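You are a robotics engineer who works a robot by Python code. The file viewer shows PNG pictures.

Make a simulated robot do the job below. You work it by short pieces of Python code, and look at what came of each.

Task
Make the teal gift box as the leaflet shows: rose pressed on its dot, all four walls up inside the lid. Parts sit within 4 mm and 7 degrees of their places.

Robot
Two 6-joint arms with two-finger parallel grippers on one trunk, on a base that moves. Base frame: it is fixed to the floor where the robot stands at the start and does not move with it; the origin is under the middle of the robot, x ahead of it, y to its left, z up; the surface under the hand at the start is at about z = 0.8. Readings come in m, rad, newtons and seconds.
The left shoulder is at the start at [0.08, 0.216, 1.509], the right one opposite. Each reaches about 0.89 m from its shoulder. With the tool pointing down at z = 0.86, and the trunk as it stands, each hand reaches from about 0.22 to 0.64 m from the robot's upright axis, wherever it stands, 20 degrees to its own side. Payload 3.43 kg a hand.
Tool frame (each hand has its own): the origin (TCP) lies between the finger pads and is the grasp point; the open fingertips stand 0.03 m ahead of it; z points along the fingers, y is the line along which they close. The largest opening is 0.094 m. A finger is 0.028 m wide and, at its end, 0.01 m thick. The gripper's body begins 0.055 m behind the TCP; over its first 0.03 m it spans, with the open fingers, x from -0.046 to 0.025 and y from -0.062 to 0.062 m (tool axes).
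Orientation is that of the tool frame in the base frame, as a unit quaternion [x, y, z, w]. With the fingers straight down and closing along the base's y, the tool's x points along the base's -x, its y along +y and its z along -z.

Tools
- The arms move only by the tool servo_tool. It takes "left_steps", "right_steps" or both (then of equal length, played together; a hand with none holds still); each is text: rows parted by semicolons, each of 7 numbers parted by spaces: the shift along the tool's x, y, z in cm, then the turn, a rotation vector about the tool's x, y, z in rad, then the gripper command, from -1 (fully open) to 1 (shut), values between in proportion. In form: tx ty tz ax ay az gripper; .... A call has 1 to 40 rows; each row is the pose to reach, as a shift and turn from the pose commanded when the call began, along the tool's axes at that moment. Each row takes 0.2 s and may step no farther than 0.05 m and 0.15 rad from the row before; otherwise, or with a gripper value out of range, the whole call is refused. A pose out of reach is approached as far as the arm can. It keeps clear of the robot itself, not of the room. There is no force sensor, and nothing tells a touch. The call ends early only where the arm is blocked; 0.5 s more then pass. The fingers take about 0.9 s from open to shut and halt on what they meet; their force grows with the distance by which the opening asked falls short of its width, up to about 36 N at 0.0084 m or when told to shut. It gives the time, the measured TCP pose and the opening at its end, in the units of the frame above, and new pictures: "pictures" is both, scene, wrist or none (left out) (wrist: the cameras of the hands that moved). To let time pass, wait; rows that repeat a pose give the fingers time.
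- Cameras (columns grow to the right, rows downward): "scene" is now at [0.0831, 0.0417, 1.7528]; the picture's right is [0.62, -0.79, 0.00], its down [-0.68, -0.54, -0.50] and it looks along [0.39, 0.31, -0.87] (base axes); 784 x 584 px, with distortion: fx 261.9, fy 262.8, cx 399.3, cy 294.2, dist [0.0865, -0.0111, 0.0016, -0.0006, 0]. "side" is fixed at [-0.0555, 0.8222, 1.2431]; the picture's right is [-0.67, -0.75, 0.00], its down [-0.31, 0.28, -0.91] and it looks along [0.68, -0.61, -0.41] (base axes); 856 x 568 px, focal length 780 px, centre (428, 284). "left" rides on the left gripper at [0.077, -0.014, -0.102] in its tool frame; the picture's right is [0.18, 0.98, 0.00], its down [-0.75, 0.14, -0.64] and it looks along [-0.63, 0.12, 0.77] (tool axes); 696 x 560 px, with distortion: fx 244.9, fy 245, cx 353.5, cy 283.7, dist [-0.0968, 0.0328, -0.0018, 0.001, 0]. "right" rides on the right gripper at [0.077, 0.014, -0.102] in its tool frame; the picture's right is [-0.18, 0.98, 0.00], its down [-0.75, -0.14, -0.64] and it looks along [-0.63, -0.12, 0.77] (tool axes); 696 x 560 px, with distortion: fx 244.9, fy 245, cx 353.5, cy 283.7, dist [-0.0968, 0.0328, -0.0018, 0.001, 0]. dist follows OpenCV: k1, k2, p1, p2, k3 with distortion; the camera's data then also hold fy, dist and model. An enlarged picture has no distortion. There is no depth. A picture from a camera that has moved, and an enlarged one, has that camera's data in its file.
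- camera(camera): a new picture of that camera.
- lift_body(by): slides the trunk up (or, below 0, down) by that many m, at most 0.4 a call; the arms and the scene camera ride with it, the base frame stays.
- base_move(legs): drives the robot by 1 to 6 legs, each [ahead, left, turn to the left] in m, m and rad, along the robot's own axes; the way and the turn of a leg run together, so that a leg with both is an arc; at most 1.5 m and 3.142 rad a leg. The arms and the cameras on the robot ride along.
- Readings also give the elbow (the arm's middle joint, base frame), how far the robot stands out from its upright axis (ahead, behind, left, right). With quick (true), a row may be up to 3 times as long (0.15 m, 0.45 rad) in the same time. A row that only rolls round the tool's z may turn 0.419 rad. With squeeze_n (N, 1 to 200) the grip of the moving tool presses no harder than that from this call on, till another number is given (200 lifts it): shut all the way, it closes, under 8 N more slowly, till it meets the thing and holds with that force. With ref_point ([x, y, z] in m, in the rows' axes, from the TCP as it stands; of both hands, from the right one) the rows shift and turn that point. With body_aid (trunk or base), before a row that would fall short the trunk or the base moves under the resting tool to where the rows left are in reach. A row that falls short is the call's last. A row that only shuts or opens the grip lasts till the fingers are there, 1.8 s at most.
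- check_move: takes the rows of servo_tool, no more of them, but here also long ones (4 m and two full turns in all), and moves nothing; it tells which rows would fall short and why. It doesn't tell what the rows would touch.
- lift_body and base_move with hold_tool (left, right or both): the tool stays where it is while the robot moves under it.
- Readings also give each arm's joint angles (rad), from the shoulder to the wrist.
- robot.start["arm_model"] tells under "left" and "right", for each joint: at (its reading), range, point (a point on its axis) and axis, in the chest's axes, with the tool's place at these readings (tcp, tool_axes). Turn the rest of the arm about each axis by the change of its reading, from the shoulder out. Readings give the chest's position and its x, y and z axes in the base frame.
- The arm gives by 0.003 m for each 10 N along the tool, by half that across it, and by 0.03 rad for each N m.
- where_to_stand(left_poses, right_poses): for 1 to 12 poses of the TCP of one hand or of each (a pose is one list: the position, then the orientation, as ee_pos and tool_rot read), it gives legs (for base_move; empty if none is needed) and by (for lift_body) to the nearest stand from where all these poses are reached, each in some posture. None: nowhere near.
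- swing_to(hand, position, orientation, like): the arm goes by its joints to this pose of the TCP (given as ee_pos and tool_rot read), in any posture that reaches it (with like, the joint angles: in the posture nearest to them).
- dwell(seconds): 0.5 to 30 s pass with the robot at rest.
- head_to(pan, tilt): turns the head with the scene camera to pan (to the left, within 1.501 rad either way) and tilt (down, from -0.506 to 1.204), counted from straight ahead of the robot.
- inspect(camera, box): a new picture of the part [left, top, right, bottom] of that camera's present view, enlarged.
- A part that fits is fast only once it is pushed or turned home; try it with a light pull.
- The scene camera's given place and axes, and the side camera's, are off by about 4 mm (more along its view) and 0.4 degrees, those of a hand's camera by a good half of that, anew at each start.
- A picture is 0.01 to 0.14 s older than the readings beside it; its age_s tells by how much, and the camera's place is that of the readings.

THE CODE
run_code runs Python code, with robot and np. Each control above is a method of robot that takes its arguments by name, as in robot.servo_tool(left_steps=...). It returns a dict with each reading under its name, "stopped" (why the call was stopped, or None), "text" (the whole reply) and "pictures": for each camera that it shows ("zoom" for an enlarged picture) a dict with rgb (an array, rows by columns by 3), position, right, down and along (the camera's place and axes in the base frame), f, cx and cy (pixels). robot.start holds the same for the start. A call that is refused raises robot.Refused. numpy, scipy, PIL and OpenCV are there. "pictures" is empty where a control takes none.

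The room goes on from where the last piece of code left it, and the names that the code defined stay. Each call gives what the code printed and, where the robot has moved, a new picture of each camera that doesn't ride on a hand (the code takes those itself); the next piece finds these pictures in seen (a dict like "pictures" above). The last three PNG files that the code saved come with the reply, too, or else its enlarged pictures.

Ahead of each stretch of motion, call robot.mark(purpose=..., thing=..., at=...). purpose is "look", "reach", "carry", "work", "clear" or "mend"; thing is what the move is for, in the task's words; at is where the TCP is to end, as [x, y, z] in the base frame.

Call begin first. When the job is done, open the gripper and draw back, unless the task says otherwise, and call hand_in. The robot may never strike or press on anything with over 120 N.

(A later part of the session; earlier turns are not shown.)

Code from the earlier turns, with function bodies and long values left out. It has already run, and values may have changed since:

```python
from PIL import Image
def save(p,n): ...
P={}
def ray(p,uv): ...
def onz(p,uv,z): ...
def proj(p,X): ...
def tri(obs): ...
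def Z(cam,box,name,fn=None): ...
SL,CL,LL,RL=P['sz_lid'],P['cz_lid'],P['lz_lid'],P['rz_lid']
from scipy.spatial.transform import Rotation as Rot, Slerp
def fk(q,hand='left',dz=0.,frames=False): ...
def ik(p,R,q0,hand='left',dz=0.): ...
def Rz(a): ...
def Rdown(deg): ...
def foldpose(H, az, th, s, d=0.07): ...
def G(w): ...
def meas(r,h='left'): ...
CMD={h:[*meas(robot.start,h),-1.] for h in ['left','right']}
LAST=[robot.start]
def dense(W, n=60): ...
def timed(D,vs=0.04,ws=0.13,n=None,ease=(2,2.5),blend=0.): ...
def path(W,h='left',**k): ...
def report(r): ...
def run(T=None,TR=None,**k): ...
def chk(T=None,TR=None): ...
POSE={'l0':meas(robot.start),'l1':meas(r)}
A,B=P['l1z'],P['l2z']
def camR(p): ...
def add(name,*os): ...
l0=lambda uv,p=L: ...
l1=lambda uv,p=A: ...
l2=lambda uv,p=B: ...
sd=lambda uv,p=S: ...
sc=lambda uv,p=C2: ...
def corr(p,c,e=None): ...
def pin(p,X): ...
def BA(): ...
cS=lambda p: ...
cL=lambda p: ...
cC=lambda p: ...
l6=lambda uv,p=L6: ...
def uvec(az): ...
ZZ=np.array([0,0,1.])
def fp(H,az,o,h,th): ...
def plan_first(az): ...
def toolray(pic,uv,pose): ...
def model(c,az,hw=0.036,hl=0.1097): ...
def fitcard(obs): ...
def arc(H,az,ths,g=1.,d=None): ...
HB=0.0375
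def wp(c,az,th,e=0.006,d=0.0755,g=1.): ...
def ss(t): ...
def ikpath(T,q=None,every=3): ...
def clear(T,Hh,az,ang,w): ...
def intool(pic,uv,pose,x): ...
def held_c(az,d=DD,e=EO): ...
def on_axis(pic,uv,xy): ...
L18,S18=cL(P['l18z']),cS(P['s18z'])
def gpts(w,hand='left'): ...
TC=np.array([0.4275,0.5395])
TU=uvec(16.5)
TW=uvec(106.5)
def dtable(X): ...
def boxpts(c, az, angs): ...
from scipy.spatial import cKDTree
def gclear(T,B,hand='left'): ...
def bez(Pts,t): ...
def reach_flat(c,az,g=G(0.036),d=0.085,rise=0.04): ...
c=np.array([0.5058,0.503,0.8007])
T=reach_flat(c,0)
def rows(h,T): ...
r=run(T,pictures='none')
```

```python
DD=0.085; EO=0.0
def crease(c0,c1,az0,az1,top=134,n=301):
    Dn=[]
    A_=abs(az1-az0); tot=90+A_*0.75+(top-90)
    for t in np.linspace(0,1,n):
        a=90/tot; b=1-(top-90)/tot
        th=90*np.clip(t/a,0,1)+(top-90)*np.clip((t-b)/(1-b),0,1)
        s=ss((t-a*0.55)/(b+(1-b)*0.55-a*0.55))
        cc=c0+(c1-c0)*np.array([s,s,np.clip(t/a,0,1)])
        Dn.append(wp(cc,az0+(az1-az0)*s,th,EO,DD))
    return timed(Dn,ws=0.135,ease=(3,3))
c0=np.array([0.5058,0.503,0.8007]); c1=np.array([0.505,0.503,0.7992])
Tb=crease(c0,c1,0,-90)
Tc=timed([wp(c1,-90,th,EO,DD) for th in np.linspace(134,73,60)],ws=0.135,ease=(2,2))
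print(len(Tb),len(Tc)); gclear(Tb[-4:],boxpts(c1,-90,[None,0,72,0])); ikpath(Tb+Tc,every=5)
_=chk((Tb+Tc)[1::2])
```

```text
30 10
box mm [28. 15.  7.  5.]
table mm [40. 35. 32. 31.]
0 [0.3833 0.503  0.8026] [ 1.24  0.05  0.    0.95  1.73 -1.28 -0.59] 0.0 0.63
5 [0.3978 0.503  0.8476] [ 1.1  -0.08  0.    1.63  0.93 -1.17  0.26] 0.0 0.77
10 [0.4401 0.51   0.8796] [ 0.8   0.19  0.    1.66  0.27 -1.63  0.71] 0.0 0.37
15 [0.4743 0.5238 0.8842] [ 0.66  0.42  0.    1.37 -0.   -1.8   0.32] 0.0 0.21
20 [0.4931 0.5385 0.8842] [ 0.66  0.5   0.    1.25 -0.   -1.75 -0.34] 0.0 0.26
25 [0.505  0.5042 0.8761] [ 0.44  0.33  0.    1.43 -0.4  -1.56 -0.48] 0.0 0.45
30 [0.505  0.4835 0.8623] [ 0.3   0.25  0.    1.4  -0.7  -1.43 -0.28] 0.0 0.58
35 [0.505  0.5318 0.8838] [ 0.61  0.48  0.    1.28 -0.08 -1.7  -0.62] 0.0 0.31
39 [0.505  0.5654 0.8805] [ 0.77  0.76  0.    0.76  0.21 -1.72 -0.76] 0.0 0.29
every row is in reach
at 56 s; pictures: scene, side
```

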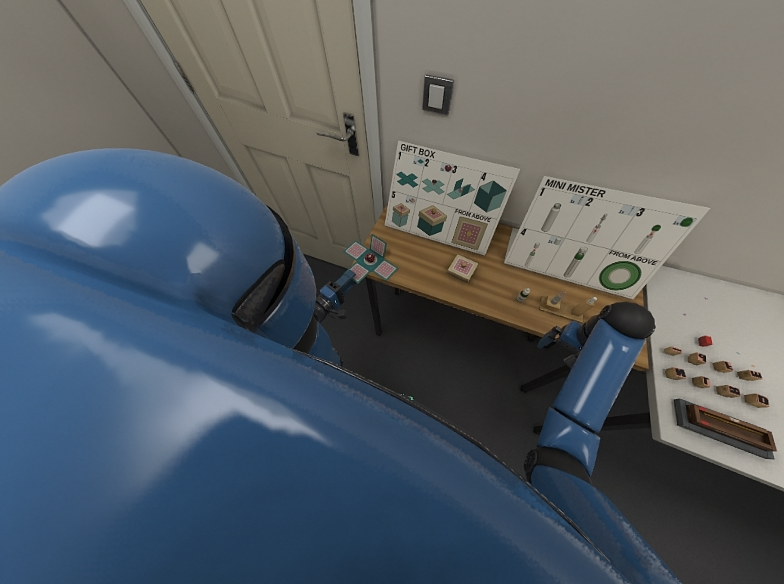

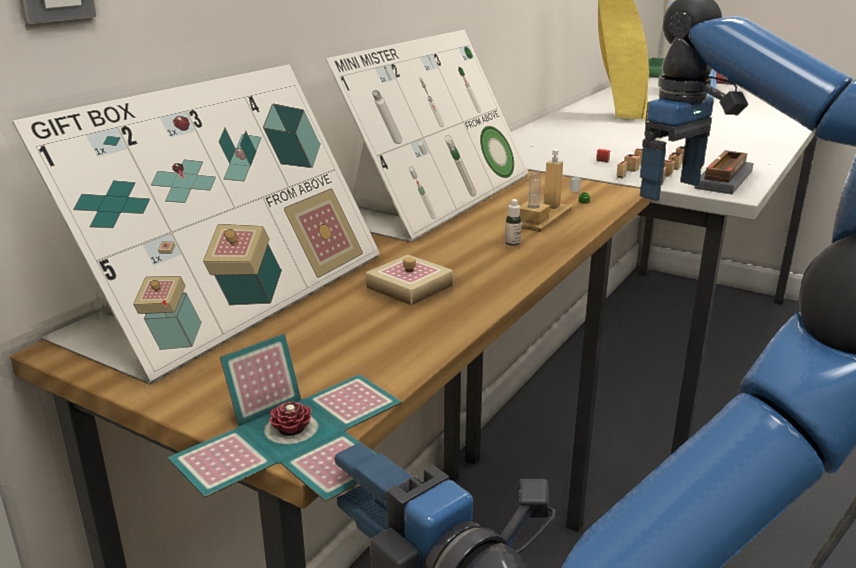

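```python
r=run([(CMD['left'][0],CMD['left'][1],1.)],pictures='none')
print(r['left_grip_width'])
if r['left_grip_width']<0.003 and not r['stopped']:
    robot.mark(purpose='work',thing='second wall',at=[float(x) for x in Tc[-1][0]])
    r=run(Tb,pictures='none'); POSE['l20']=meas(r)
    Z('left',[220,100,500,330],'l20z','c.png')
    if not r['stopped']:
        r=run(Tc+[(Tc[-1][0],Tc[-1][1],G(0.036))],pictures='none'); POSE['l21']=meas(r)
Z('left',[220,100,500,330],'l21z','a.png')
Z('side',[150,300,450,520],'s21z','b.png')
```

```text
t 57.7 stopped None | L [0.3837 0.5038 0.802 ] err mm [0.4 0.8 1.3] rot deg [ 0.23 -0.11  0.11] w 0.001 q [1.243, 0.072, 0.0, 0.902, 1.761, -1.302, -0.63] chest z 1.3691
0.001
t 64.1 stopped None | L [0.5056 0.482  0.8635] err mm [0.6 0.5 3.2] rot deg [ 0.56 -0.4   0.08] w 0.001 q [0.281, 0.237, 0.0, 1.395, -0.747, -1.417, -0.241] chest z 1.3691
t 66.8 stopped None | L [0.5055 0.5656 0.8817] err mm [0.5 0.2 1.2] rot deg [ 0.2  -0.26 -0.19] w 0.0361 q [0.766, 0.747, 0.0, 0.782, 0.215, -1.73, -0.757] chest z 1.369
at 67 s; pictures: scene, side, c.png, a.png, b.png
```

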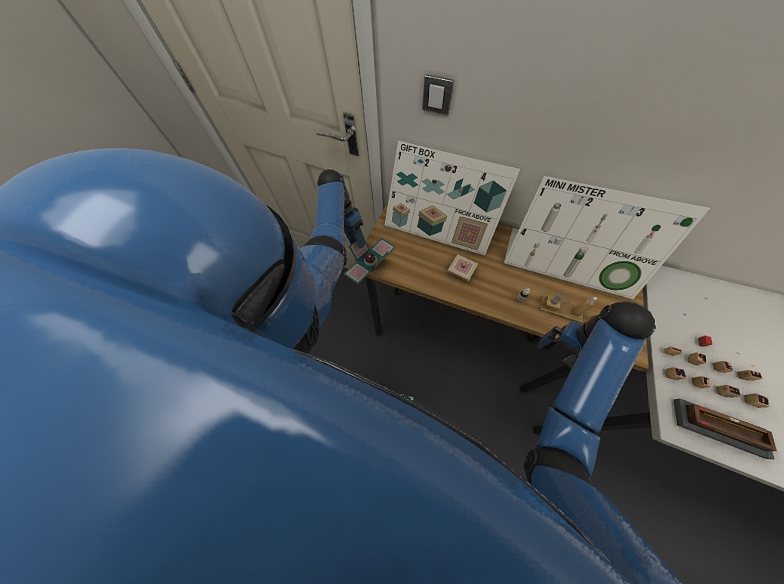

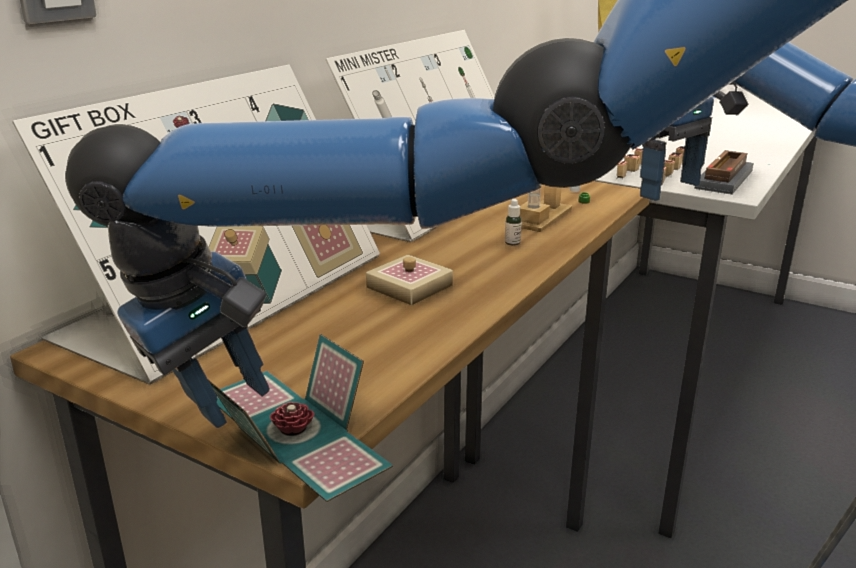

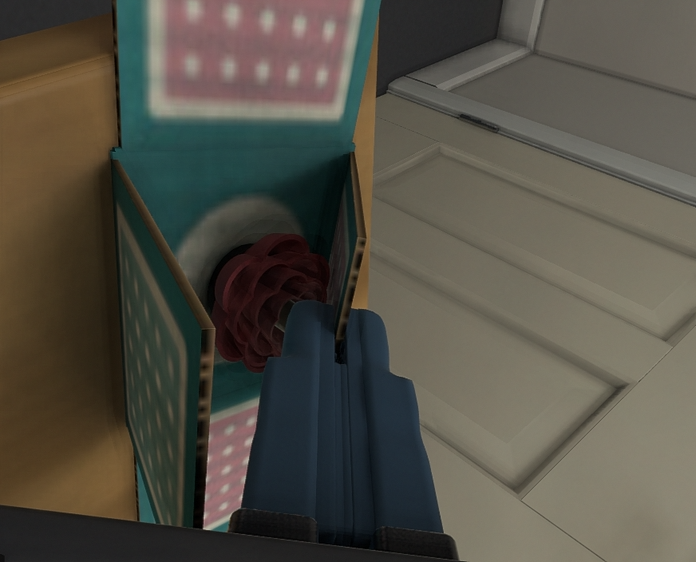

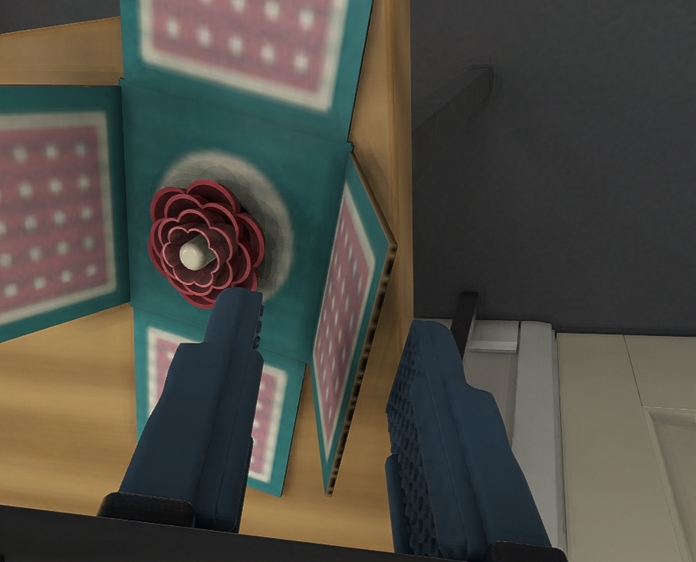

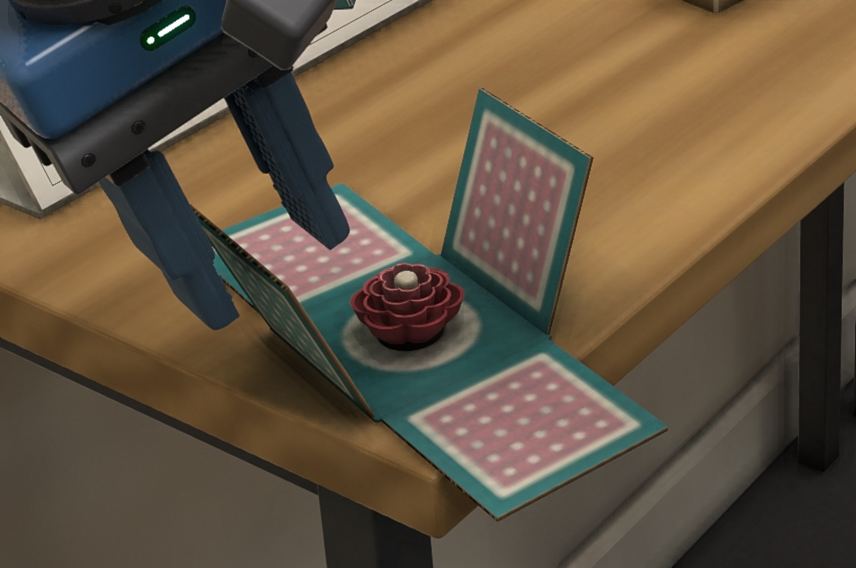

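```python
L21,S21=cL(P['l21z']),cS(P['s21z'])
top,res=tri([(L21,(394,245)),(S21,(286,287))]); bot=onz(L21,(351,154),0.8); bot2=onz(S21,(373,417),0.8)
print(top,res,bot,bot2,np.degrees(np.arctan2(top[2]-0.8,top[1]-(bot[1]+bot2[1])/2)))
for pic,uvs,k in [('l21z',[(394,245),(351,154)],'l21'),('l20z',[(361,238),(352,154)],'l20')]:
    a,b=[intool(P[pic],uv,POSE[k],0.036) for uv in uvs]; print(a,b,np.degrees(np.arctan2(a[1]-b[1],b[2]-a[2])))
o,d=ray(S21,(591,157)); t1=o+d*(0.469-o[0])/d[0]; b1=onz(S21,(548,334),0.8); print(t1,b1,np.degrees(np.arctan2(t1[2]-0.8,b1[1]-t1[1])))
fitcard([(S21,{'n+':(498,518),'n-':(667,429),'f-':(338,184)})])
print(onz(L21,(121,80),0.8),onz(L21,(351,145),0.8),onz(L21,(282,495),0.8))
```

```text
[0.4686 0.5676 0.8672] [0.0007, 0.0007] [0.4689 0.5397 0.8   ] [0.4696 0.5407 0.8   ] 67.8008190526032
[0.036  0.006  0.0172] [ 0.036  -0.0011  0.0897] 5.633197693071143
[ 0.036  -0.001   0.0181] [ 0.036  -0.0011  0.0899] 0.05599269907961755
[0.469  0.4416 0.8679] [0.4692 0.4647 0.8   ] 71.1726146953504
card [0.5056 0.5031 0.2372] res 1.8
[0.4661 0.4641 0.8   ] [0.4666 0.5392 0.8   ] [0.614  0.5371 0.8   ]
at 67 s; pictures: none, as the robot has not moved
```

```python
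c=np.array([0.505,0.502,0.8007])
T=reach_flat(c,0,rise=0.035); print(len(T))
gclear(T,boxpts(c,0,[0,71.5,0,67.5]))
ikpath(T,every=4); _=chk(T)
```

```text
20
box mm [13. 14. 19. 16. 13. 15. 20. 35. 49. 49. 39. 31. 22. 14. 14. 15. 19. 18.
 18. 18.]
table mm [53. 71. 82. 83. 80. 77. 72. 67. 63. 58. 53. 50. 49. 49. 51. 51. 49. 36.
 25. 21.]
0 [0.505  0.5671 0.8864] [ 0.77  0.76  0.    0.77  0.21 -1.74 -0.76] 0.0 0.27
4 [0.4731 0.5606 0.9201] [ 0.91  0.63  0.    1.05  0.52 -1.9  -0.62] 0.0 0.11
8 [0.4066 0.5267 0.9015] [ 1.12  0.33  0.    1.3   0.94 -1.85 -0.44] 0.0 0.15
12 [0.3614 0.5063 0.8535] [ 1.3   0.12  0.    1.24  1.26 -1.65 -0.45] 0.0 0.36
16 [0.3534 0.502  0.8038] [ 1.34  0.04  0.    0.96  1.66 -1.39 -0.59] 0.0 0.53
19 [0.3825 0.502  0.8007] [ 1.24  0.07  0.    0.9   1.76 -1.3  -0.62] 0.0 0.62
every row is in reach
at 67 s; pictures: scene, side
```

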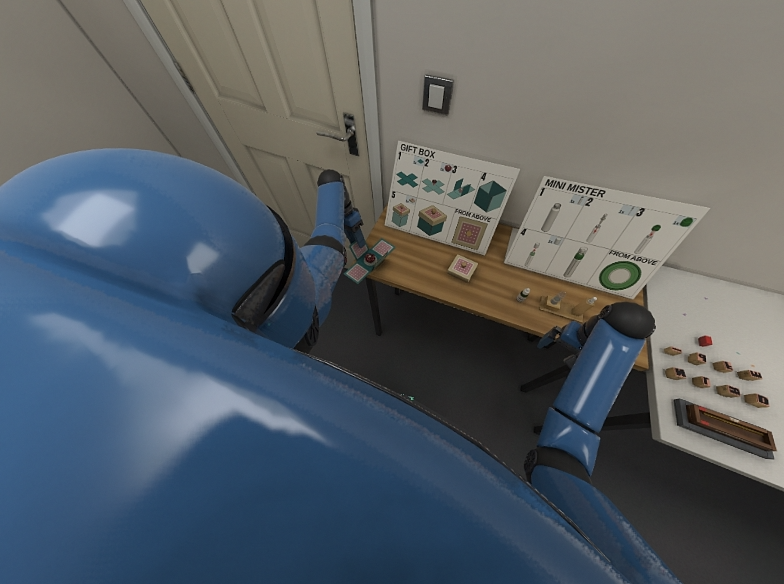

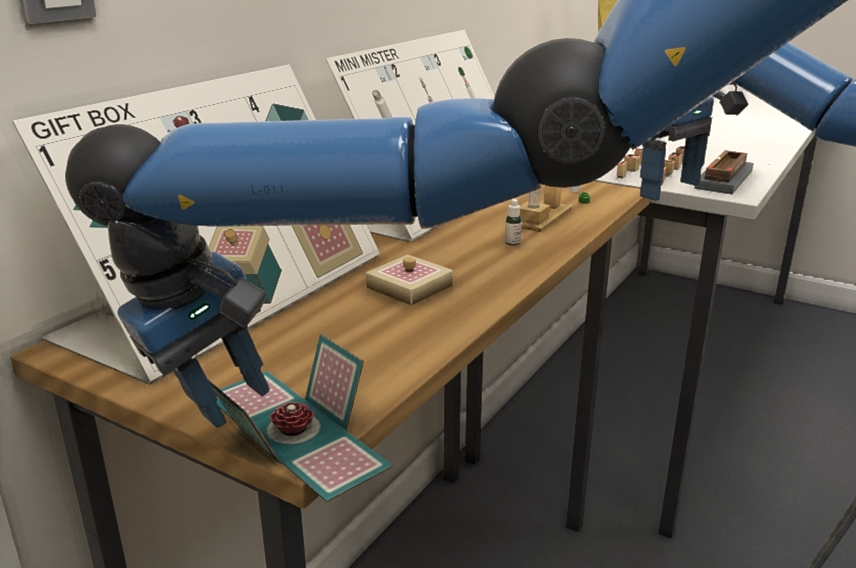

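```python
robot.mark(purpose='reach',thing='third wall',at=[float(x) for x in T[-1][0]])
r=run(T,pictures='none'); POSE['l22']=meas(r)
Z('left',[240,120,480,320],'l22z','a.png')
Z('side',[150,300,450,520],'s22z','b.png')
c0=c.copy(); c1=np.array([0.505,0.503,0.7992])
Tb=crease(c0,c1,0,-180)
Tc=timed([wp(c1,-180,th,EO,DD) for th in np.linspace(134,77,60)],ws=0.135,ease=(2,2))
print(len(Tb),len(Tc)); gclear(Tb[-4:],boxpts(c1,-180,[None,70,0,70])); ikpath(Tb+Tc,every=6)
_=chk((Tb+Tc)[1::2])
```

```text
t 71.3 stopped None | L [0.3821 0.502  0.8008] err mm [-0.4  0.   0.1] rot deg [ 0.29  0.06 -0.06] w 0.0361 q [1.244, 0.066, 0.0, 0.906, 1.761, -1.304, -0.63] chest z 1.3691
42 10
box mm [36. 34. 33. 33.]
table mm [40. 35. 32. 31.]
0 [0.3825 0.502  0.8026] [ 1.24  0.05  0.    0.95  1.73 -1.28 -0.59] 0.0 0.62
6 [0.4039 0.502  0.8564] [ 1.03 -0.06  0.    1.71  0.75 -1.23  0.43] 0.0 0.77
12 [0.4591 0.5134 0.8838] [ 0.71  0.33  0.    1.51  0.1  -1.77  0.65] 0.0 0.23
18 [0.484  0.5334 0.8842] [ 0.67  0.47  0.    1.31 -0.   -1.77 -0.07] 0.0 0.24
24 [0.5123 0.5393 0.8842] [ 0.64  0.55  0.    1.17  0.   -1.72 -0.84] 0.0 0.29
30 [0.5363 0.5235 0.8842] [ 0.59  0.59  0.    1.11  0.   -1.69 -1.58] 0.0 0.32
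36 [0.5166 0.5031 0.8802] [ 0.65  0.34  0.    1.46  0.18 -1.55 -2.2 ] 0.0 0.46
42 [0.4854 0.503  0.8622] [ 0.82  0.1   0.    1.59  0.56 -1.2  -2.47] 0.0 0.54
48 [0.5407 0.503  0.8842] [ 0.56  0.55  0.    1.17  0.01 -1.7  -2.13] 0.0 0.31
51 [0.5616 0.503  0.882 ] [ 0.5   0.81  0.    0.67 -0.11 -1.68 -2.07] 0.0 0.32
every row is in reach
at 71 s; pictures: scene, side, a.png, b.png
```

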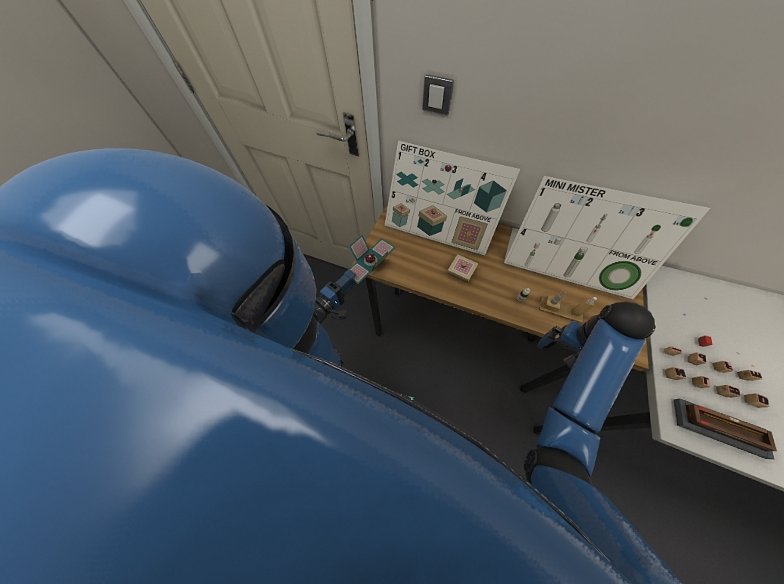

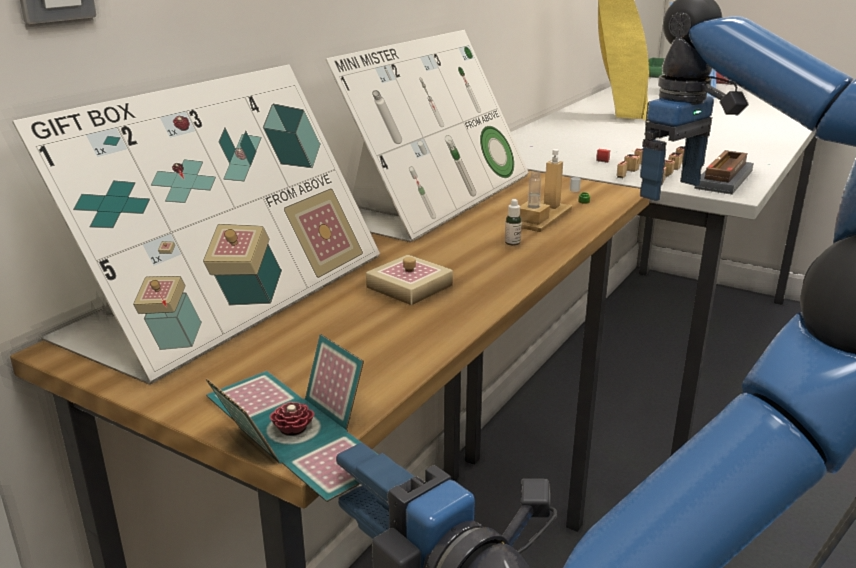

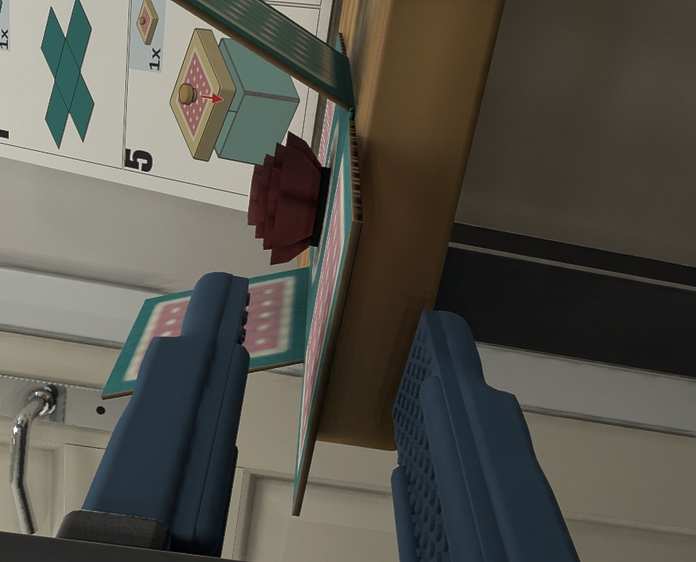

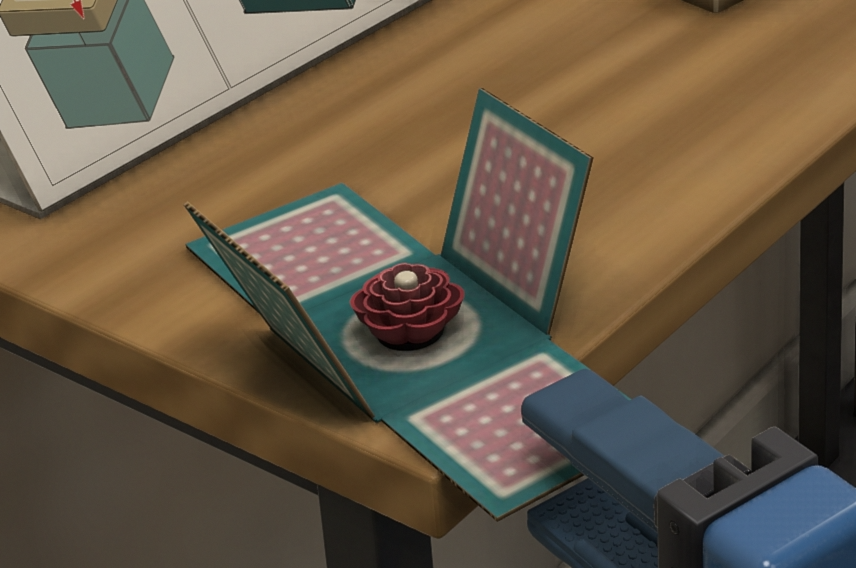

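```python
Tb=timed(dense([tuple(CMD['left'][:2])+(1.,)]+Tb,n=8),ws=0.144,ease=(2.5,2.5)); print(len(Tb))
r=run([(CMD['left'][0],CMD['left'][1],1.)],pictures='none')
if r['left_grip_width']<0.003 and not r['stopped']:
    robot.mark(purpose='work',thing='third wall',at=[float(x) for x in Tc[-1][0]])
    r=run(Tb,pictures='none'); POSE['l23']=meas(r)
    Z('left',[220,100,500,330],'l23z','c.png')
    if not r['stopped']:
        robot.dwell(seconds=2.0)
        r=run(Tc+[(Tc[-1][0],Tc[-1][1],G(0.036))],pictures='none'); POSE['l24']=meas(r)
Z('left',[220,100,500,330],'l24z','a.png')
Z('side',[150,300,450,520],'s24z','b.png')
```

```text
38
t 73.0 stopped None | L [0.3818 0.5025 0.8008] err mm [-0.7  0.5  0.1] rot deg [ 0.34  0.11 -0.  ] w 0.0012 q [1.246, 0.068, 0.0, 0.906, 1.758, -1.304, -0.627] chest z 1.3691
t 81.1 stopped None | L [0.4826 0.5034 0.8617] err mm [-0.9  0.4  1.4] rot deg [ 0.08 -0.28  0.03] w 0.0011 q [0.836, 0.086, 0.0, 1.593, 0.597, -1.173, -2.499] chest z 1.3691
t 85.9 stopped None | L [0.5608 0.5018 0.8829] err mm [-0.8 -1.2  0.9] rot deg [ 0.33 -0.33  0.04] w 0.0359 q [0.497, 0.794, 0.0, 0.71, -0.112, -1.696, -2.072] chest z 1.369
at 86 s; pictures: scene, side, c.png, a.png, b.png
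```

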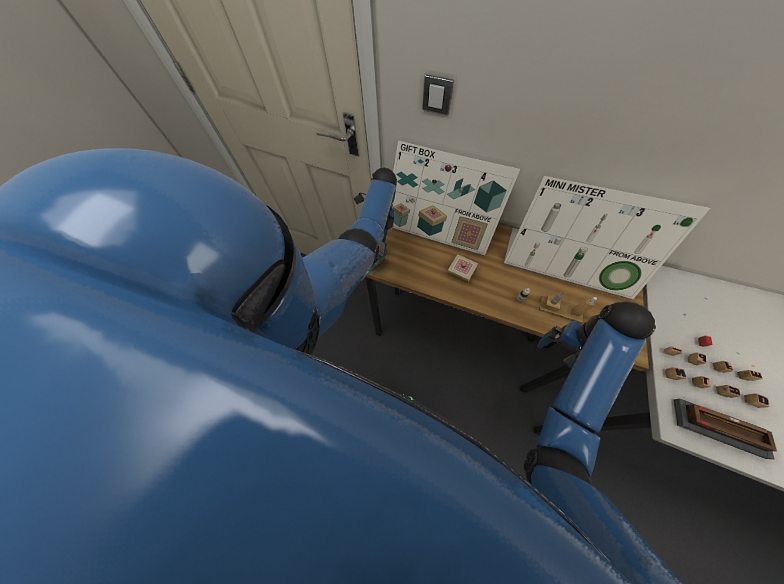

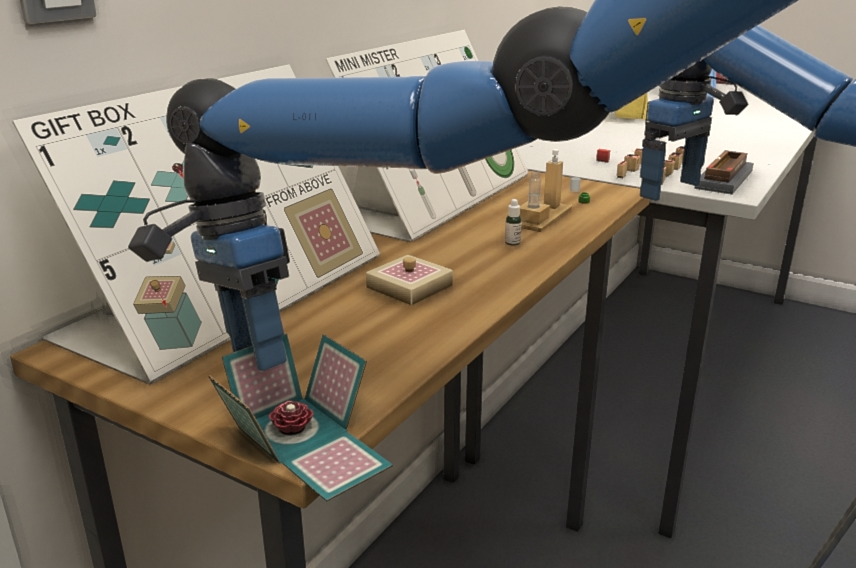

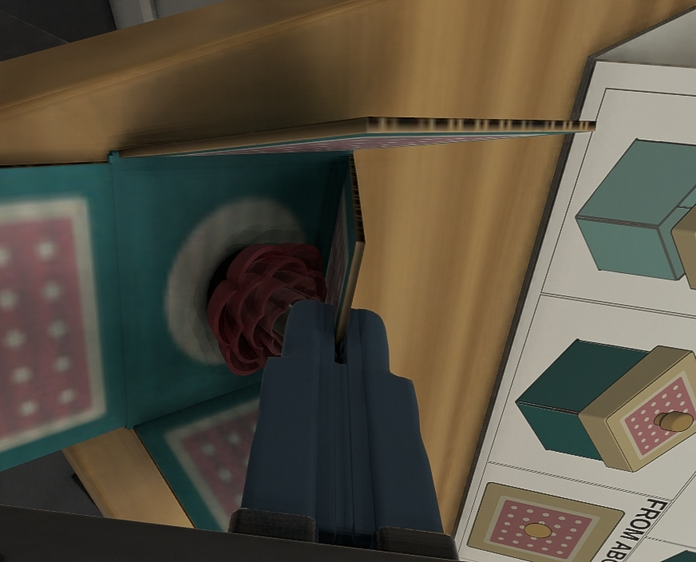

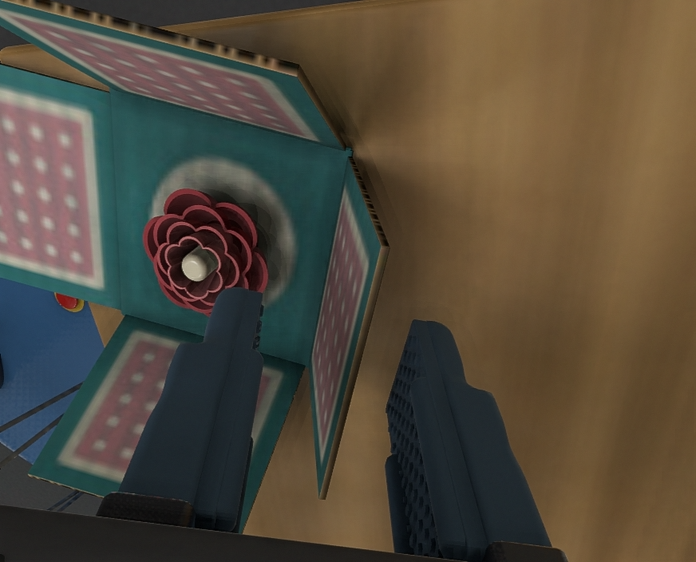

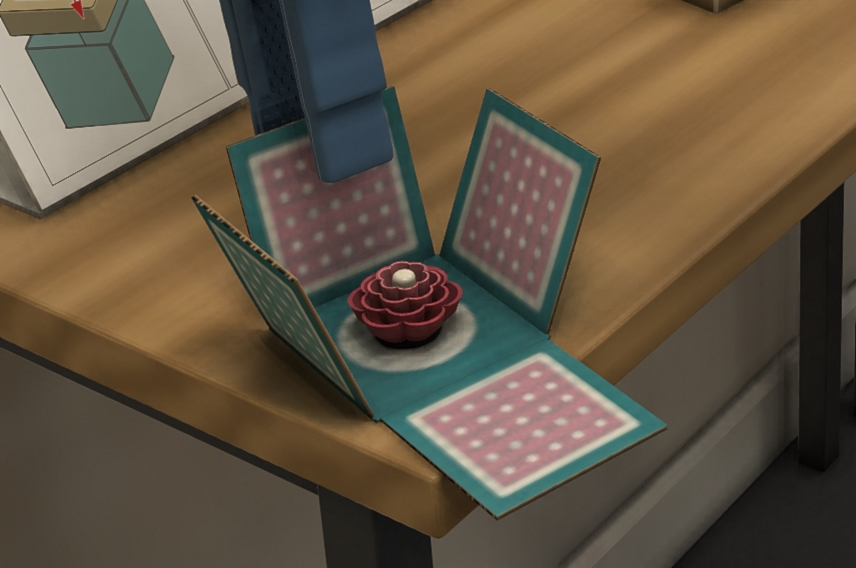

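```python
L24,S24=cL(P['l24z']),cS(P['s24z'])
top,res=tri([(L24,(386,246)),(S24,(228,147))]); bot=onz(L24,(350,155),0.8); print(top,res,bot,np.degrees(np.arctan2(top[2]-0.8,top[0]-bot[0]-0.0007)))
fitcard([(S24,{'n+':(497,517),'n-':(666,426)})]); print(onz(L24,(110,91),0.8),onz(L24,(122,315),0.8))
Z('side',[470,170,660,320],'edge','a.png')
Z('scene',[440,250,600,350],'edgec','b.png')
for nm,uvs in [('l2z',[(0,40),(200,22),(400,3)]),('l5z',[(0,52),(250,28),(500,5)]),('l3r',[(0,192),(350,152),(690,112)])]:
    print(nm,[onz(cL(P[nm]),uv,0.7985)[:2] for uv in uvs])
```

```text
[0.5618 0.5403 0.8695] [0.0006, 0.0006] [0.5407 0.5408 0.8   ] 73.61954760670154
card [0.5064 0.5027 0.1445] res 0.1
[0.4646 0.541  0.8   ] [0.4648 0.4659 0.8   ]
l2z [array([0.5537, 0.1215]), array([0.5421, 0.164 ]), array([0.5305, 0.2055])]
l5z [array([0.5715, 0.0626]), array([0.5616, 0.0974]), array([0.5522, 0.1313])]
l3r [array([0.5755, 0.0472]), array([0.5556, 0.1138]), array([0.5371, 0.1748])]
at 86 s; pictures: a.png, b.png
```

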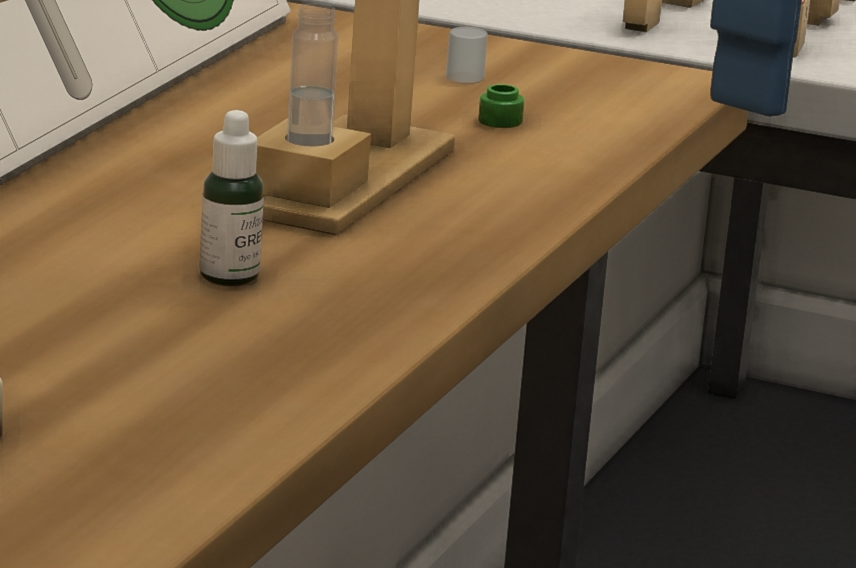

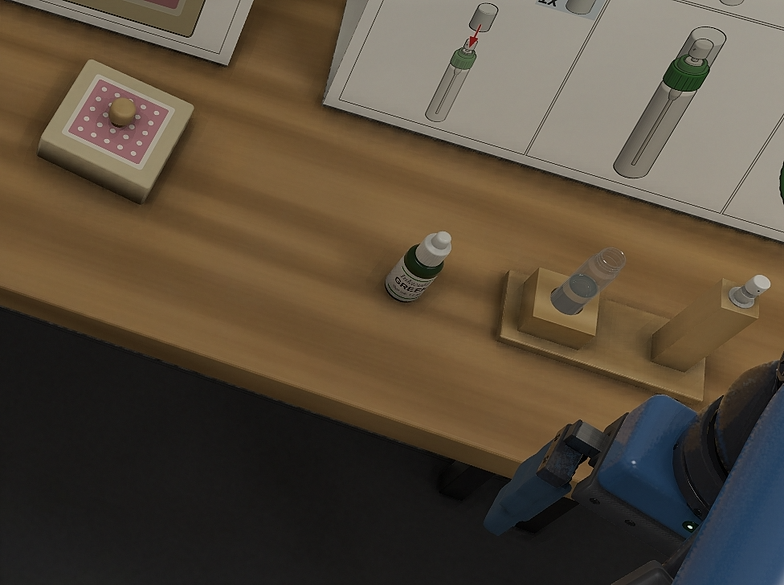

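```python
def trit(obs):
    A_=np.zeros((3,3));b=np.zeros(3);RR=[]
    for pic,uv,(p,R) in obs:
        o,d=ray(pic,uv); o=R.T@(o-p); d=R.T@d; M=np.eye(3)-np.outer(d,d);A_+=M;b+=M@o;RR.append((o,M))
    X=np.linalg.solve(A_,b); return X,[round(float(np.linalg.norm(M@(X-o))),4) for o,M in RR]
def plane_t(pic,uv,pose,k,v):
    o,d=ray(pic,uv); p,R=pose; o=R.T@(o-p); d=R.T@d; return o+d*(v-o[k])/d[k]
print('bottle',onz(cS(P['edge']),(231,272),0.7985),'stand',onz(cS(P['edge']),(337,233),0.7985))
print('edge top',[onz(cS(P['edge']),uv,0.7985)[:2] for uv in [(180,566),(400,378),(600,208)]])
print('edge bottom',[ray(cS(P['edge']),uv) and plane_t(cS(P['edge']),uv,(np.r_[TC,0],Rz(np.radians(16.6))),0,-0.001) for uv in [(252,566),(527,322)]])
s10=cS(P['s10z'])
for nm,uv in dict(a=(635,437),b=(660,423),c=(730,385),d=(757,373),e=(795,403),f=(660,484)).items(): print(nm,plane_t(s10,uv,POSE['l10'],1,-0.062))
s12=cS(P['s12z'])
for nm,uv in dict(a=(422,88),b=(543,43),c=(490,55),d=(447,79)).items(): print(nm,plane_t(s12,uv,POSE['l12'],1,0.062))
print('xbox',[plane_t(s12,uv,POSE['l12'],0,-0.046) for uv in [(268,55),(300,70)]])
Image.fromarray(np.hstack([P['s12z']['rgb'][:284,200:628],P['s10z']['rgb'][284:,428:]])).resize((1712,568)).save('a.png')
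print([plane_t(cL(P['l2']),uv,POSE['l2'],2,-0.055) for uv in [(190,304),(515,343),(350,322)]])
```

```text
bottle [ 0.703  -0.0247  0.7985] stand [ 0.7039 -0.0915  0.7985]
edge top [array([0.5341, 0.1822]), array([0.5864, 0.0078]), array([ 0.6483, -0.2   ])]
edge bottom [array([-0.001 , -0.4273,  0.775 ]), array([-0.001 , -0.6875,  0.775 ])]
a [-0.035  -0.062  -0.0687]
b [-0.0257 -0.062  -0.069 ]
c [ 0.0009 -0.062  -0.07  ]
d [ 0.0108 -0.062  -0.0714]
e [ 0.0098 -0.062  -0.0885]
f [-0.0423 -0.062  -0.0878]
a [-0.0352  0.062  -0.0611]
b [ 0.011   0.062  -0.0612]
c [-0.0093  0.062  -0.0636]
d [-0.026  0.062 -0.061]
xbox [array([-0.046 , -0.0184, -0.0591]), array([-0.046 ,  0.0033, -0.0583])]
[array([ 0.0234, -0.0473, -0.055 ]), array([ 0.0238,  0.0458, -0.055 ]), array([ 0.0248, -0.0055, -0.055 ])]
at 86 s; pictures: a.png
```

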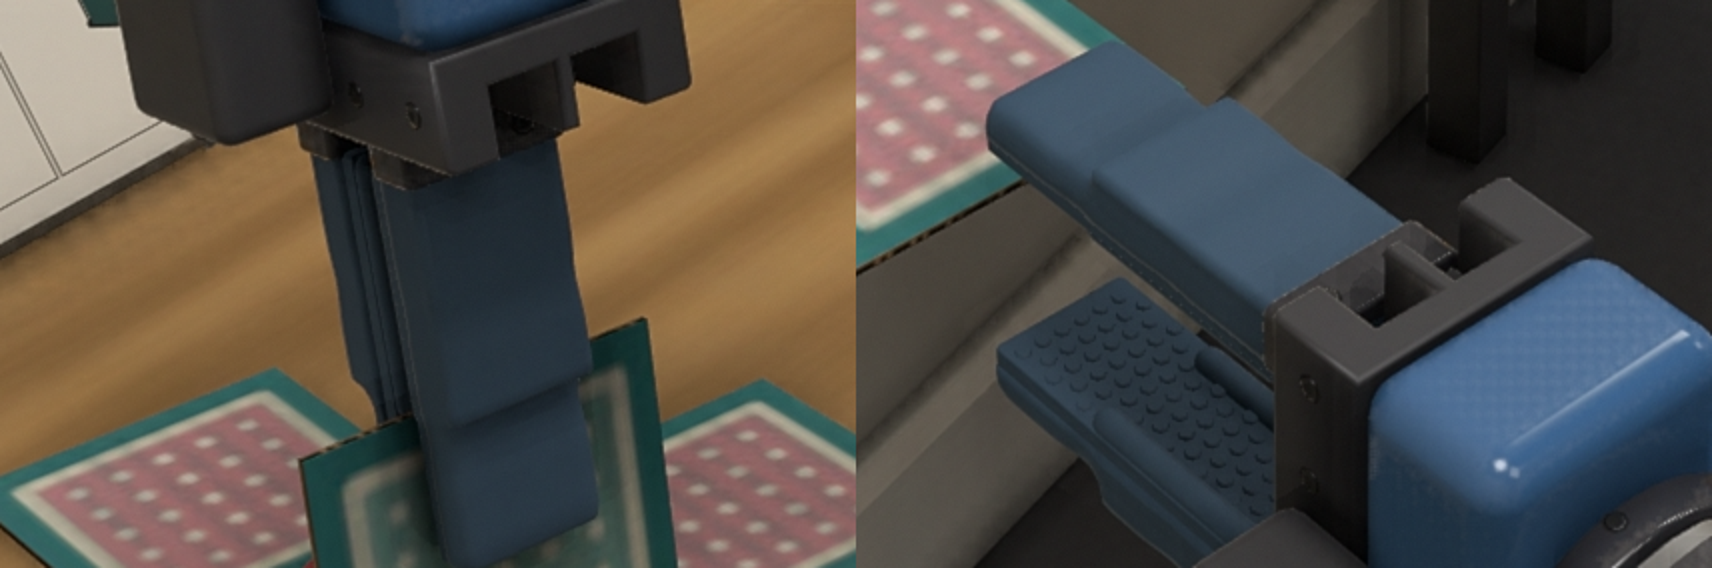

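```python
TA=16.6; TU=uvec(TA); TW=uvec(TA+90)
E=np.array([0.5715,0.055,0.7995])
def tb(a,l,h): return E+TU*a+TW*l+ZZ*h
def RU(pitch=5,az=TA):
    t=np.radians(pitch); z=uvec(az)*np.cos(t)-ZZ*np.sin(t); x=uvec(az)*np.sin(t)+ZZ*np.cos(t); return np.stack([x,np.cross(z,x),z],1)
def Upose(a,h,l=0,pitch=5,g=-1.):
    R=RU(pitch); return (tb(a,l,h)-R[:,2]*0.03,R,g)
dz=LAST[0]['chest position'][2]-1.5084
for q0 in ([-0.5,0.2,0,1.0,2.6,-0.9,0],[-0.5,0.2,0,1.0,-2.6,-0.9,0],[-0.5,0.2,0,1.0,0.4,0.9,2.8],[-0.5,0.2,0,1.0,-0.4,0.9,-2.8]):
    q=np.array(q0)
    for a,h in [(-0.045,-0.003),(-0.01,-0.003),(-0.01,0.028),(0.083,0.028)]:
        p,R,g=Upose(a,h); q,e,m=ik(p,R,q,'right',dz); print(p,q.round(2),round(e,4),round(m,2))
    print()
q=np.array([0,0.5,0,1.2,0,-1.7,-1.5])
for a in [0.005,0.036]:
    p,R,g=wp(tb(a,0,0),TA-180,98,0,0.085); q,e,m=ik(p,R,q,dz=dz); print(p,q.round(2),e,m)
for p in [[0.683,0.203,0.855],list(tb(0.036,0,0.135))]:
    q,e,m=ik(np.array(p),Rdown(10),q,dz=dz); print(p,q.round(2),e,m)
```

```text
[0.4997 0.0336 0.7991] [-0.71  0.    0.    1.05  3.96 -0.58 -0.69] 0.0 -1.1
[0.5333 0.0436 0.7991] [-0.66  0.1   0.    0.93  3.88 -0.57 -0.61] 0.0 -1.01
[0.5333 0.0436 0.8301] [-0.66  0.04  0.    1.12  4.04 -0.48 -0.81] 0.0 -1.18
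[0.6224 0.0702 0.8301] [-0.58  0.36  0.    0.68  3.75 -0.53 -0.51] 0.0 -0.88

[0.4997 0.0336 0.7991] [-0.71  0.    0.    1.05 -2.32 -0.58 -0.69] 0.0 0.54
[0.5333 0.0436 0.7991] [-0.66  0.1   0.    0.93 -2.41 -0.57 -0.61] 0.0 0.45
[0.5333 0.0436 0.8301] [-0.66  0.04  0.    1.12 -2.24 -0.48 -0.81] 0.0 0.62
[0.6224 0.0702 0.8301] [-0.58  0.36  0.    0.68 -2.54 -0.53 -0.51] 0.0 0.33

[0.4997 0.0336 0.7991] [-0.71  0.    0.    1.05  0.82  0.58  2.45] 0.0 0.55
[0.5333 0.0436 0.7991] [-0.66  0.1   0.    0.93  0.73  0.57  2.53] 0.0 0.47
[0.5333 0.0436 0.8301] [-0.66  0.04  0.    1.12  0.9   0.48  2.34] 0.0 0.67
[0.6224 0.0702 0.8301] [-0.58  0.36  0.    0.68  0.61  0.53  2.63] 0.0 0.37

[0.4997 0.0336 0.7991] [-0.71  0.    0.    1.05  0.82  0.58 -3.83] 0.0 -0.83
[0.5333 0.0436 0.7991] [-0.66  0.1   0.    0.93  0.73  0.57 -3.76] 0.0 -0.75
[0.5333 0.0436 0.8301] [-0.66  0.04  0.    1.12  0.9   0.48 -3.95] 0.0 -0.94
[0.6224 0.0702 0.8301] [-0.58  0.36  0.    0.68  0.61  0.53 -3.65] 0.0 -0.65

[0.6009 0.0638 0.8837] [-0.31  0.48  0.    1.28 -0.08 -1.64 -0.98] 1.5726882175104663e-10 0.3668177384503839
[0.6306 0.0726 0.8837] [-0.28  0.56  0.    1.14 -0.07 -1.58 -1.01] 3.051319348175e-10 0.42556328975509894
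[0.683, 0.203, 0.855] [-0.02  0.87  0.    0.49  0.   -1.36  0.19] 2.644542733058345e-09 0.4514323590053395
[np.float64(0.6059996126807448), np.float64(0.06528478122657905), np.float64(0.9345)] [-0.28  0.59  0.    1.26  0.   -1.85  0.45] 9.509118074009379e-13 0.15831985787930614
at 86 s; pictures: none, as the robot has not moved
```

```python
def right_swing(n=None):
    p0,R0,_=CMD['right']; dz=LAST[0]['chest position'][2]-1.5084
    q0=ik(p0,R0,LAST[0]['right_joint angles'],'right',dz)[0]
    p1,R1,_=Upose(-0.05,-0.003); q1=ik(p1,R1,[-0.71,0,0,1.05,-2.32,-0.58,-0.69],'right',dz)[0]
    Dn=[]
    for t in np.linspace(0,1,121):
        p,R=fk(q0+(q1-q0)*t,'right',dz)
        pl=p0+(p1-p0)*t
        Dn.append((0.5*p+0.5*pl-TU*0.03*np.sin(np.pi*t),R,-1.))
    return timed(Dn,vs=0.03,ws=0.13,n=n,ease=(3,4))
TR=right_swing(); print(len(TR))
q=np.array(LAST[0]['right_joint angles'])
for i,(p,R,g) in enumerate(TR):
    q,e,m=ik(p,R,q,'right',dz)
    if i%3==0: print(p,q.round(2),round(e,4),round(m,2))
gclear(TR,boxpts(tb(0.005,0,0),TA,[73,68,98,72]),'right')
_=chk(None,TR+[Upose(-0.01,-0.003),Upose(-0.01,0.028),Upose(0.04,0.028),Upose(0.083,0.028)])
c=np.array([0.505,0.5025,0.8008])
T=reach_flat(c,0,rise=0.035); print(len(T))
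gclear(T,boxpts(c,0,[0,67.5,73,71.5])); ikpath(T,every=4); _=chk(T)
```

```text
30
[ 0.5294 -0.17    0.9178] [-0.11  0.3   0.    1.66 -0.02 -1.96  0.1 ] 0.0 0.04
[ 0.5211 -0.1712  0.8948] [-0.24  0.23  0.    1.66 -0.31 -1.85  0.03] 0.0 0.16
[ 0.5141 -0.1698  0.8789] [-0.39  0.16  0.    1.61 -0.64 -1.71 -0.05] 0.0 0.3
[ 0.5122 -0.1605  0.8721] [-0.51  0.12  0.    1.52 -0.92 -1.58 -0.12] 0.0 0.43
[ 0.5139 -0.1417  0.8687] [-0.61  0.08  0.    1.41 -1.17 -1.45 -0.21] 0.0 0.56
[ 0.5168 -0.1139  0.8646] [-0.68  0.06  0.    1.31 -1.4  -1.32 -0.3 ] 0.0 0.69
[ 0.5183 -0.0792  0.8567] [-0.73  0.04  0.    1.21 -1.62 -1.17 -0.4 ] 0.0 0.83
[ 0.516  -0.0408  0.8434] [-0.74  0.02  0.    1.14 -1.84 -1.   -0.51] 0.0 1.01
[ 0.5084 -0.0024  0.824 ] [-0.74  0.    0.    1.09 -2.06 -0.81 -0.62] 0.0 0.8
[0.4976 0.0268 0.8036] [-0.72 -0.01  0.    1.07 -2.27 -0.63 -0.69] 0.0 0.6
box mm [101. 101.  99.  98.  93.  90.  88.  85.  82.  83.  76.  71.  71.  69.
  59.  52.  49.  48.  36.  19.   3.   3.   3.   2.   1.   2.   3.   9.
  14.  17.]
table mm [115. 110. 105. 102. 102. 104. 106. 108. 110. 110. 110. 109. 107. 105.
 101.  98.  94.  89.  85.  80.  74.  65.  57.  49.  43.  41.  44.  47.
  50.  50.]
every row is in reach
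29
box mm [14. 15. 19. 16. 15. 20. 27. 36. 45. 43. 39. 40. 45. 48. 49. 41. 34. 26.
 21. 19. 15. 11. 13. 13. 16. 20. 18. 18. 18.]
table mm [53. 71. 82. 84. 85. 85. 85. 83. 81. 77. 73. 68. 63. 57. 53. 51. 51. 49.
 46. 45. 46. 47. 49. 50. 50. 49. 37. 25. 21.]
0 [0.563  0.503  0.8881] [ 0.5   0.81  0.    0.69 -0.11 -1.7  -2.07] 0.0 0.3
4 [0.5456 0.5029 0.9213] [ 0.59  0.74  0.    0.92  0.11 -1.89 -1.86] 0.0 0.12
8 [0.4888 0.5028 0.9193] [ 0.78  0.56  0.    1.18  0.45 -1.98 -1.5 ] 0.0 0.03
12 [0.4303 0.5027 0.9034] [ 0.98  0.38  0.    1.32  0.76 -1.94 -1.16] 0.0 0.07
16 [0.3846 0.5026 0.8758] [ 1.17  0.23  0.    1.31  1.01 -1.81 -0.91] 0.0 0.19
20 [0.3581 0.5025 0.8415] [ 1.31  0.12  0.    1.19  1.26 -1.64 -0.74] 0.0 0.36
24 [0.3518 0.5025 0.8092] [ 1.35  0.06  0.    1.    1.57 -1.44 -0.63] 0.0 0.51
28 [0.3825 0.5025 0.8008] [ 1.24  0.07  0.    0.9   1.76 -1.3  -0.62] 0.0 0.62
every row is in reach
at 86 s; pictures: scene, side
```

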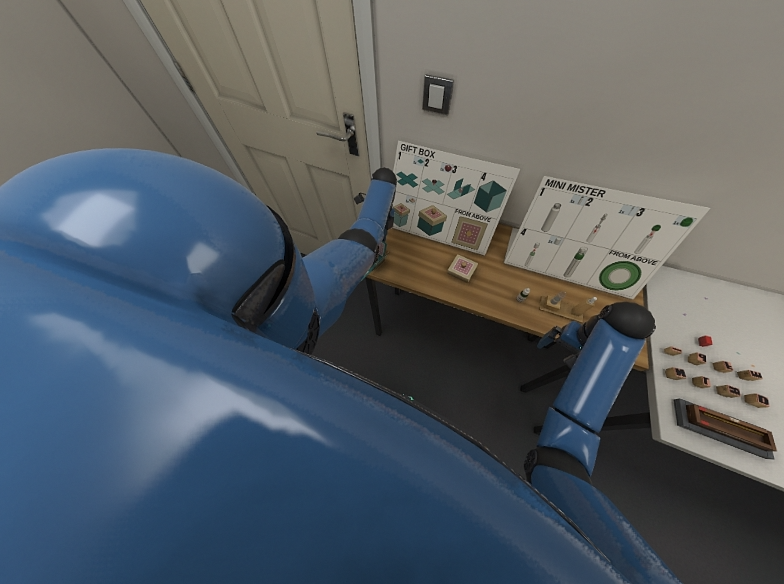

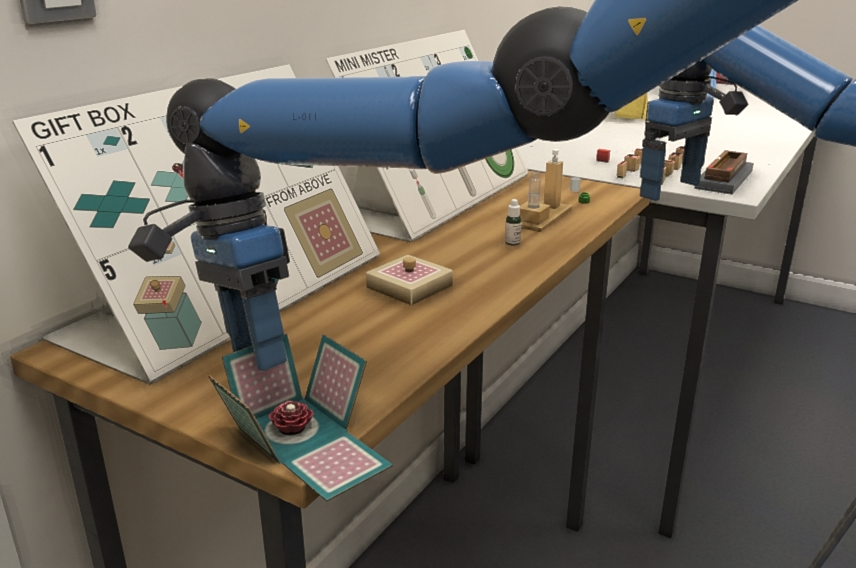

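```python
robot.mark(purpose='reach',thing='fourth wall',at=[float(x) for x in T[-1][0]])
r=run(T,pictures='none'); POSE['l25']=meas(r)
Z('left',[240,120,480,320],'l25z','a.png')
Z('side',[150,300,450,520],'s25z','b.png')
c0=c.copy(); c1=np.array([0.497,0.47,0.7992])
Tb=crease(c0,c1,0,TA-180,top=128)
print(len(Tb)); gclear(Tb[-4:],boxpts(c1,TA-180,[None,67.5,73,71.5])); ikpath(Tb,every=6)
print((c1[:2]-TC)@TU[:2])
_=chk(Tb)
```

```text
t 92.1 stopped None | L [0.3823 0.504  0.8014] err mm [-0.2  1.5  0.6] rot deg [ 0.17 -0.17 -0.17] w 0.0359 q [1.246, 0.07, 0.0, 0.904, 1.759, -1.307, -0.627] chest z 1.3691
39
box mm [36. 26. 19. 16.]
table mm [44. 40. 37. 36.]
0 [0.3825 0.5025 0.8027] [ 1.24  0.05  0.    0.95  1.73 -1.28 -0.59] 0.0 0.62
6 [0.404  0.5025 0.8565] [ 1.03 -0.06  0.    1.71  0.75 -1.23  0.43] 0.0 0.77
12 [0.4583 0.5115 0.8837] [ 0.71  0.32  0.    1.52  0.1  -1.77  0.64] 0.0 0.23
18 [0.4817 0.5226 0.8842] [ 0.65  0.44  0.    1.35 -0.   -1.79 -0.07] 0.0 0.22
24 [0.5079 0.5189 0.8842] [ 0.62  0.5   0.    1.25  0.   -1.75 -0.83] 0.0 0.26
30 [0.5294 0.4933 0.8842] [ 0.55  0.51  0.    1.23  0.   -1.74 -1.56] 0.0 0.26
36 [0.4886 0.4675 0.8705] [ 0.63  0.05  0.    1.74  0.19 -1.25 -1.92] 0.0 0.76
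38 [0.4828 0.4658 0.8662] [ 0.65 -0.01  0.    1.76  0.24 -1.13 -1.96] 0.0 0.81
0.04674807739068111
every row is in reach
at 92 s; pictures: scene, side, a.png, b.png
```

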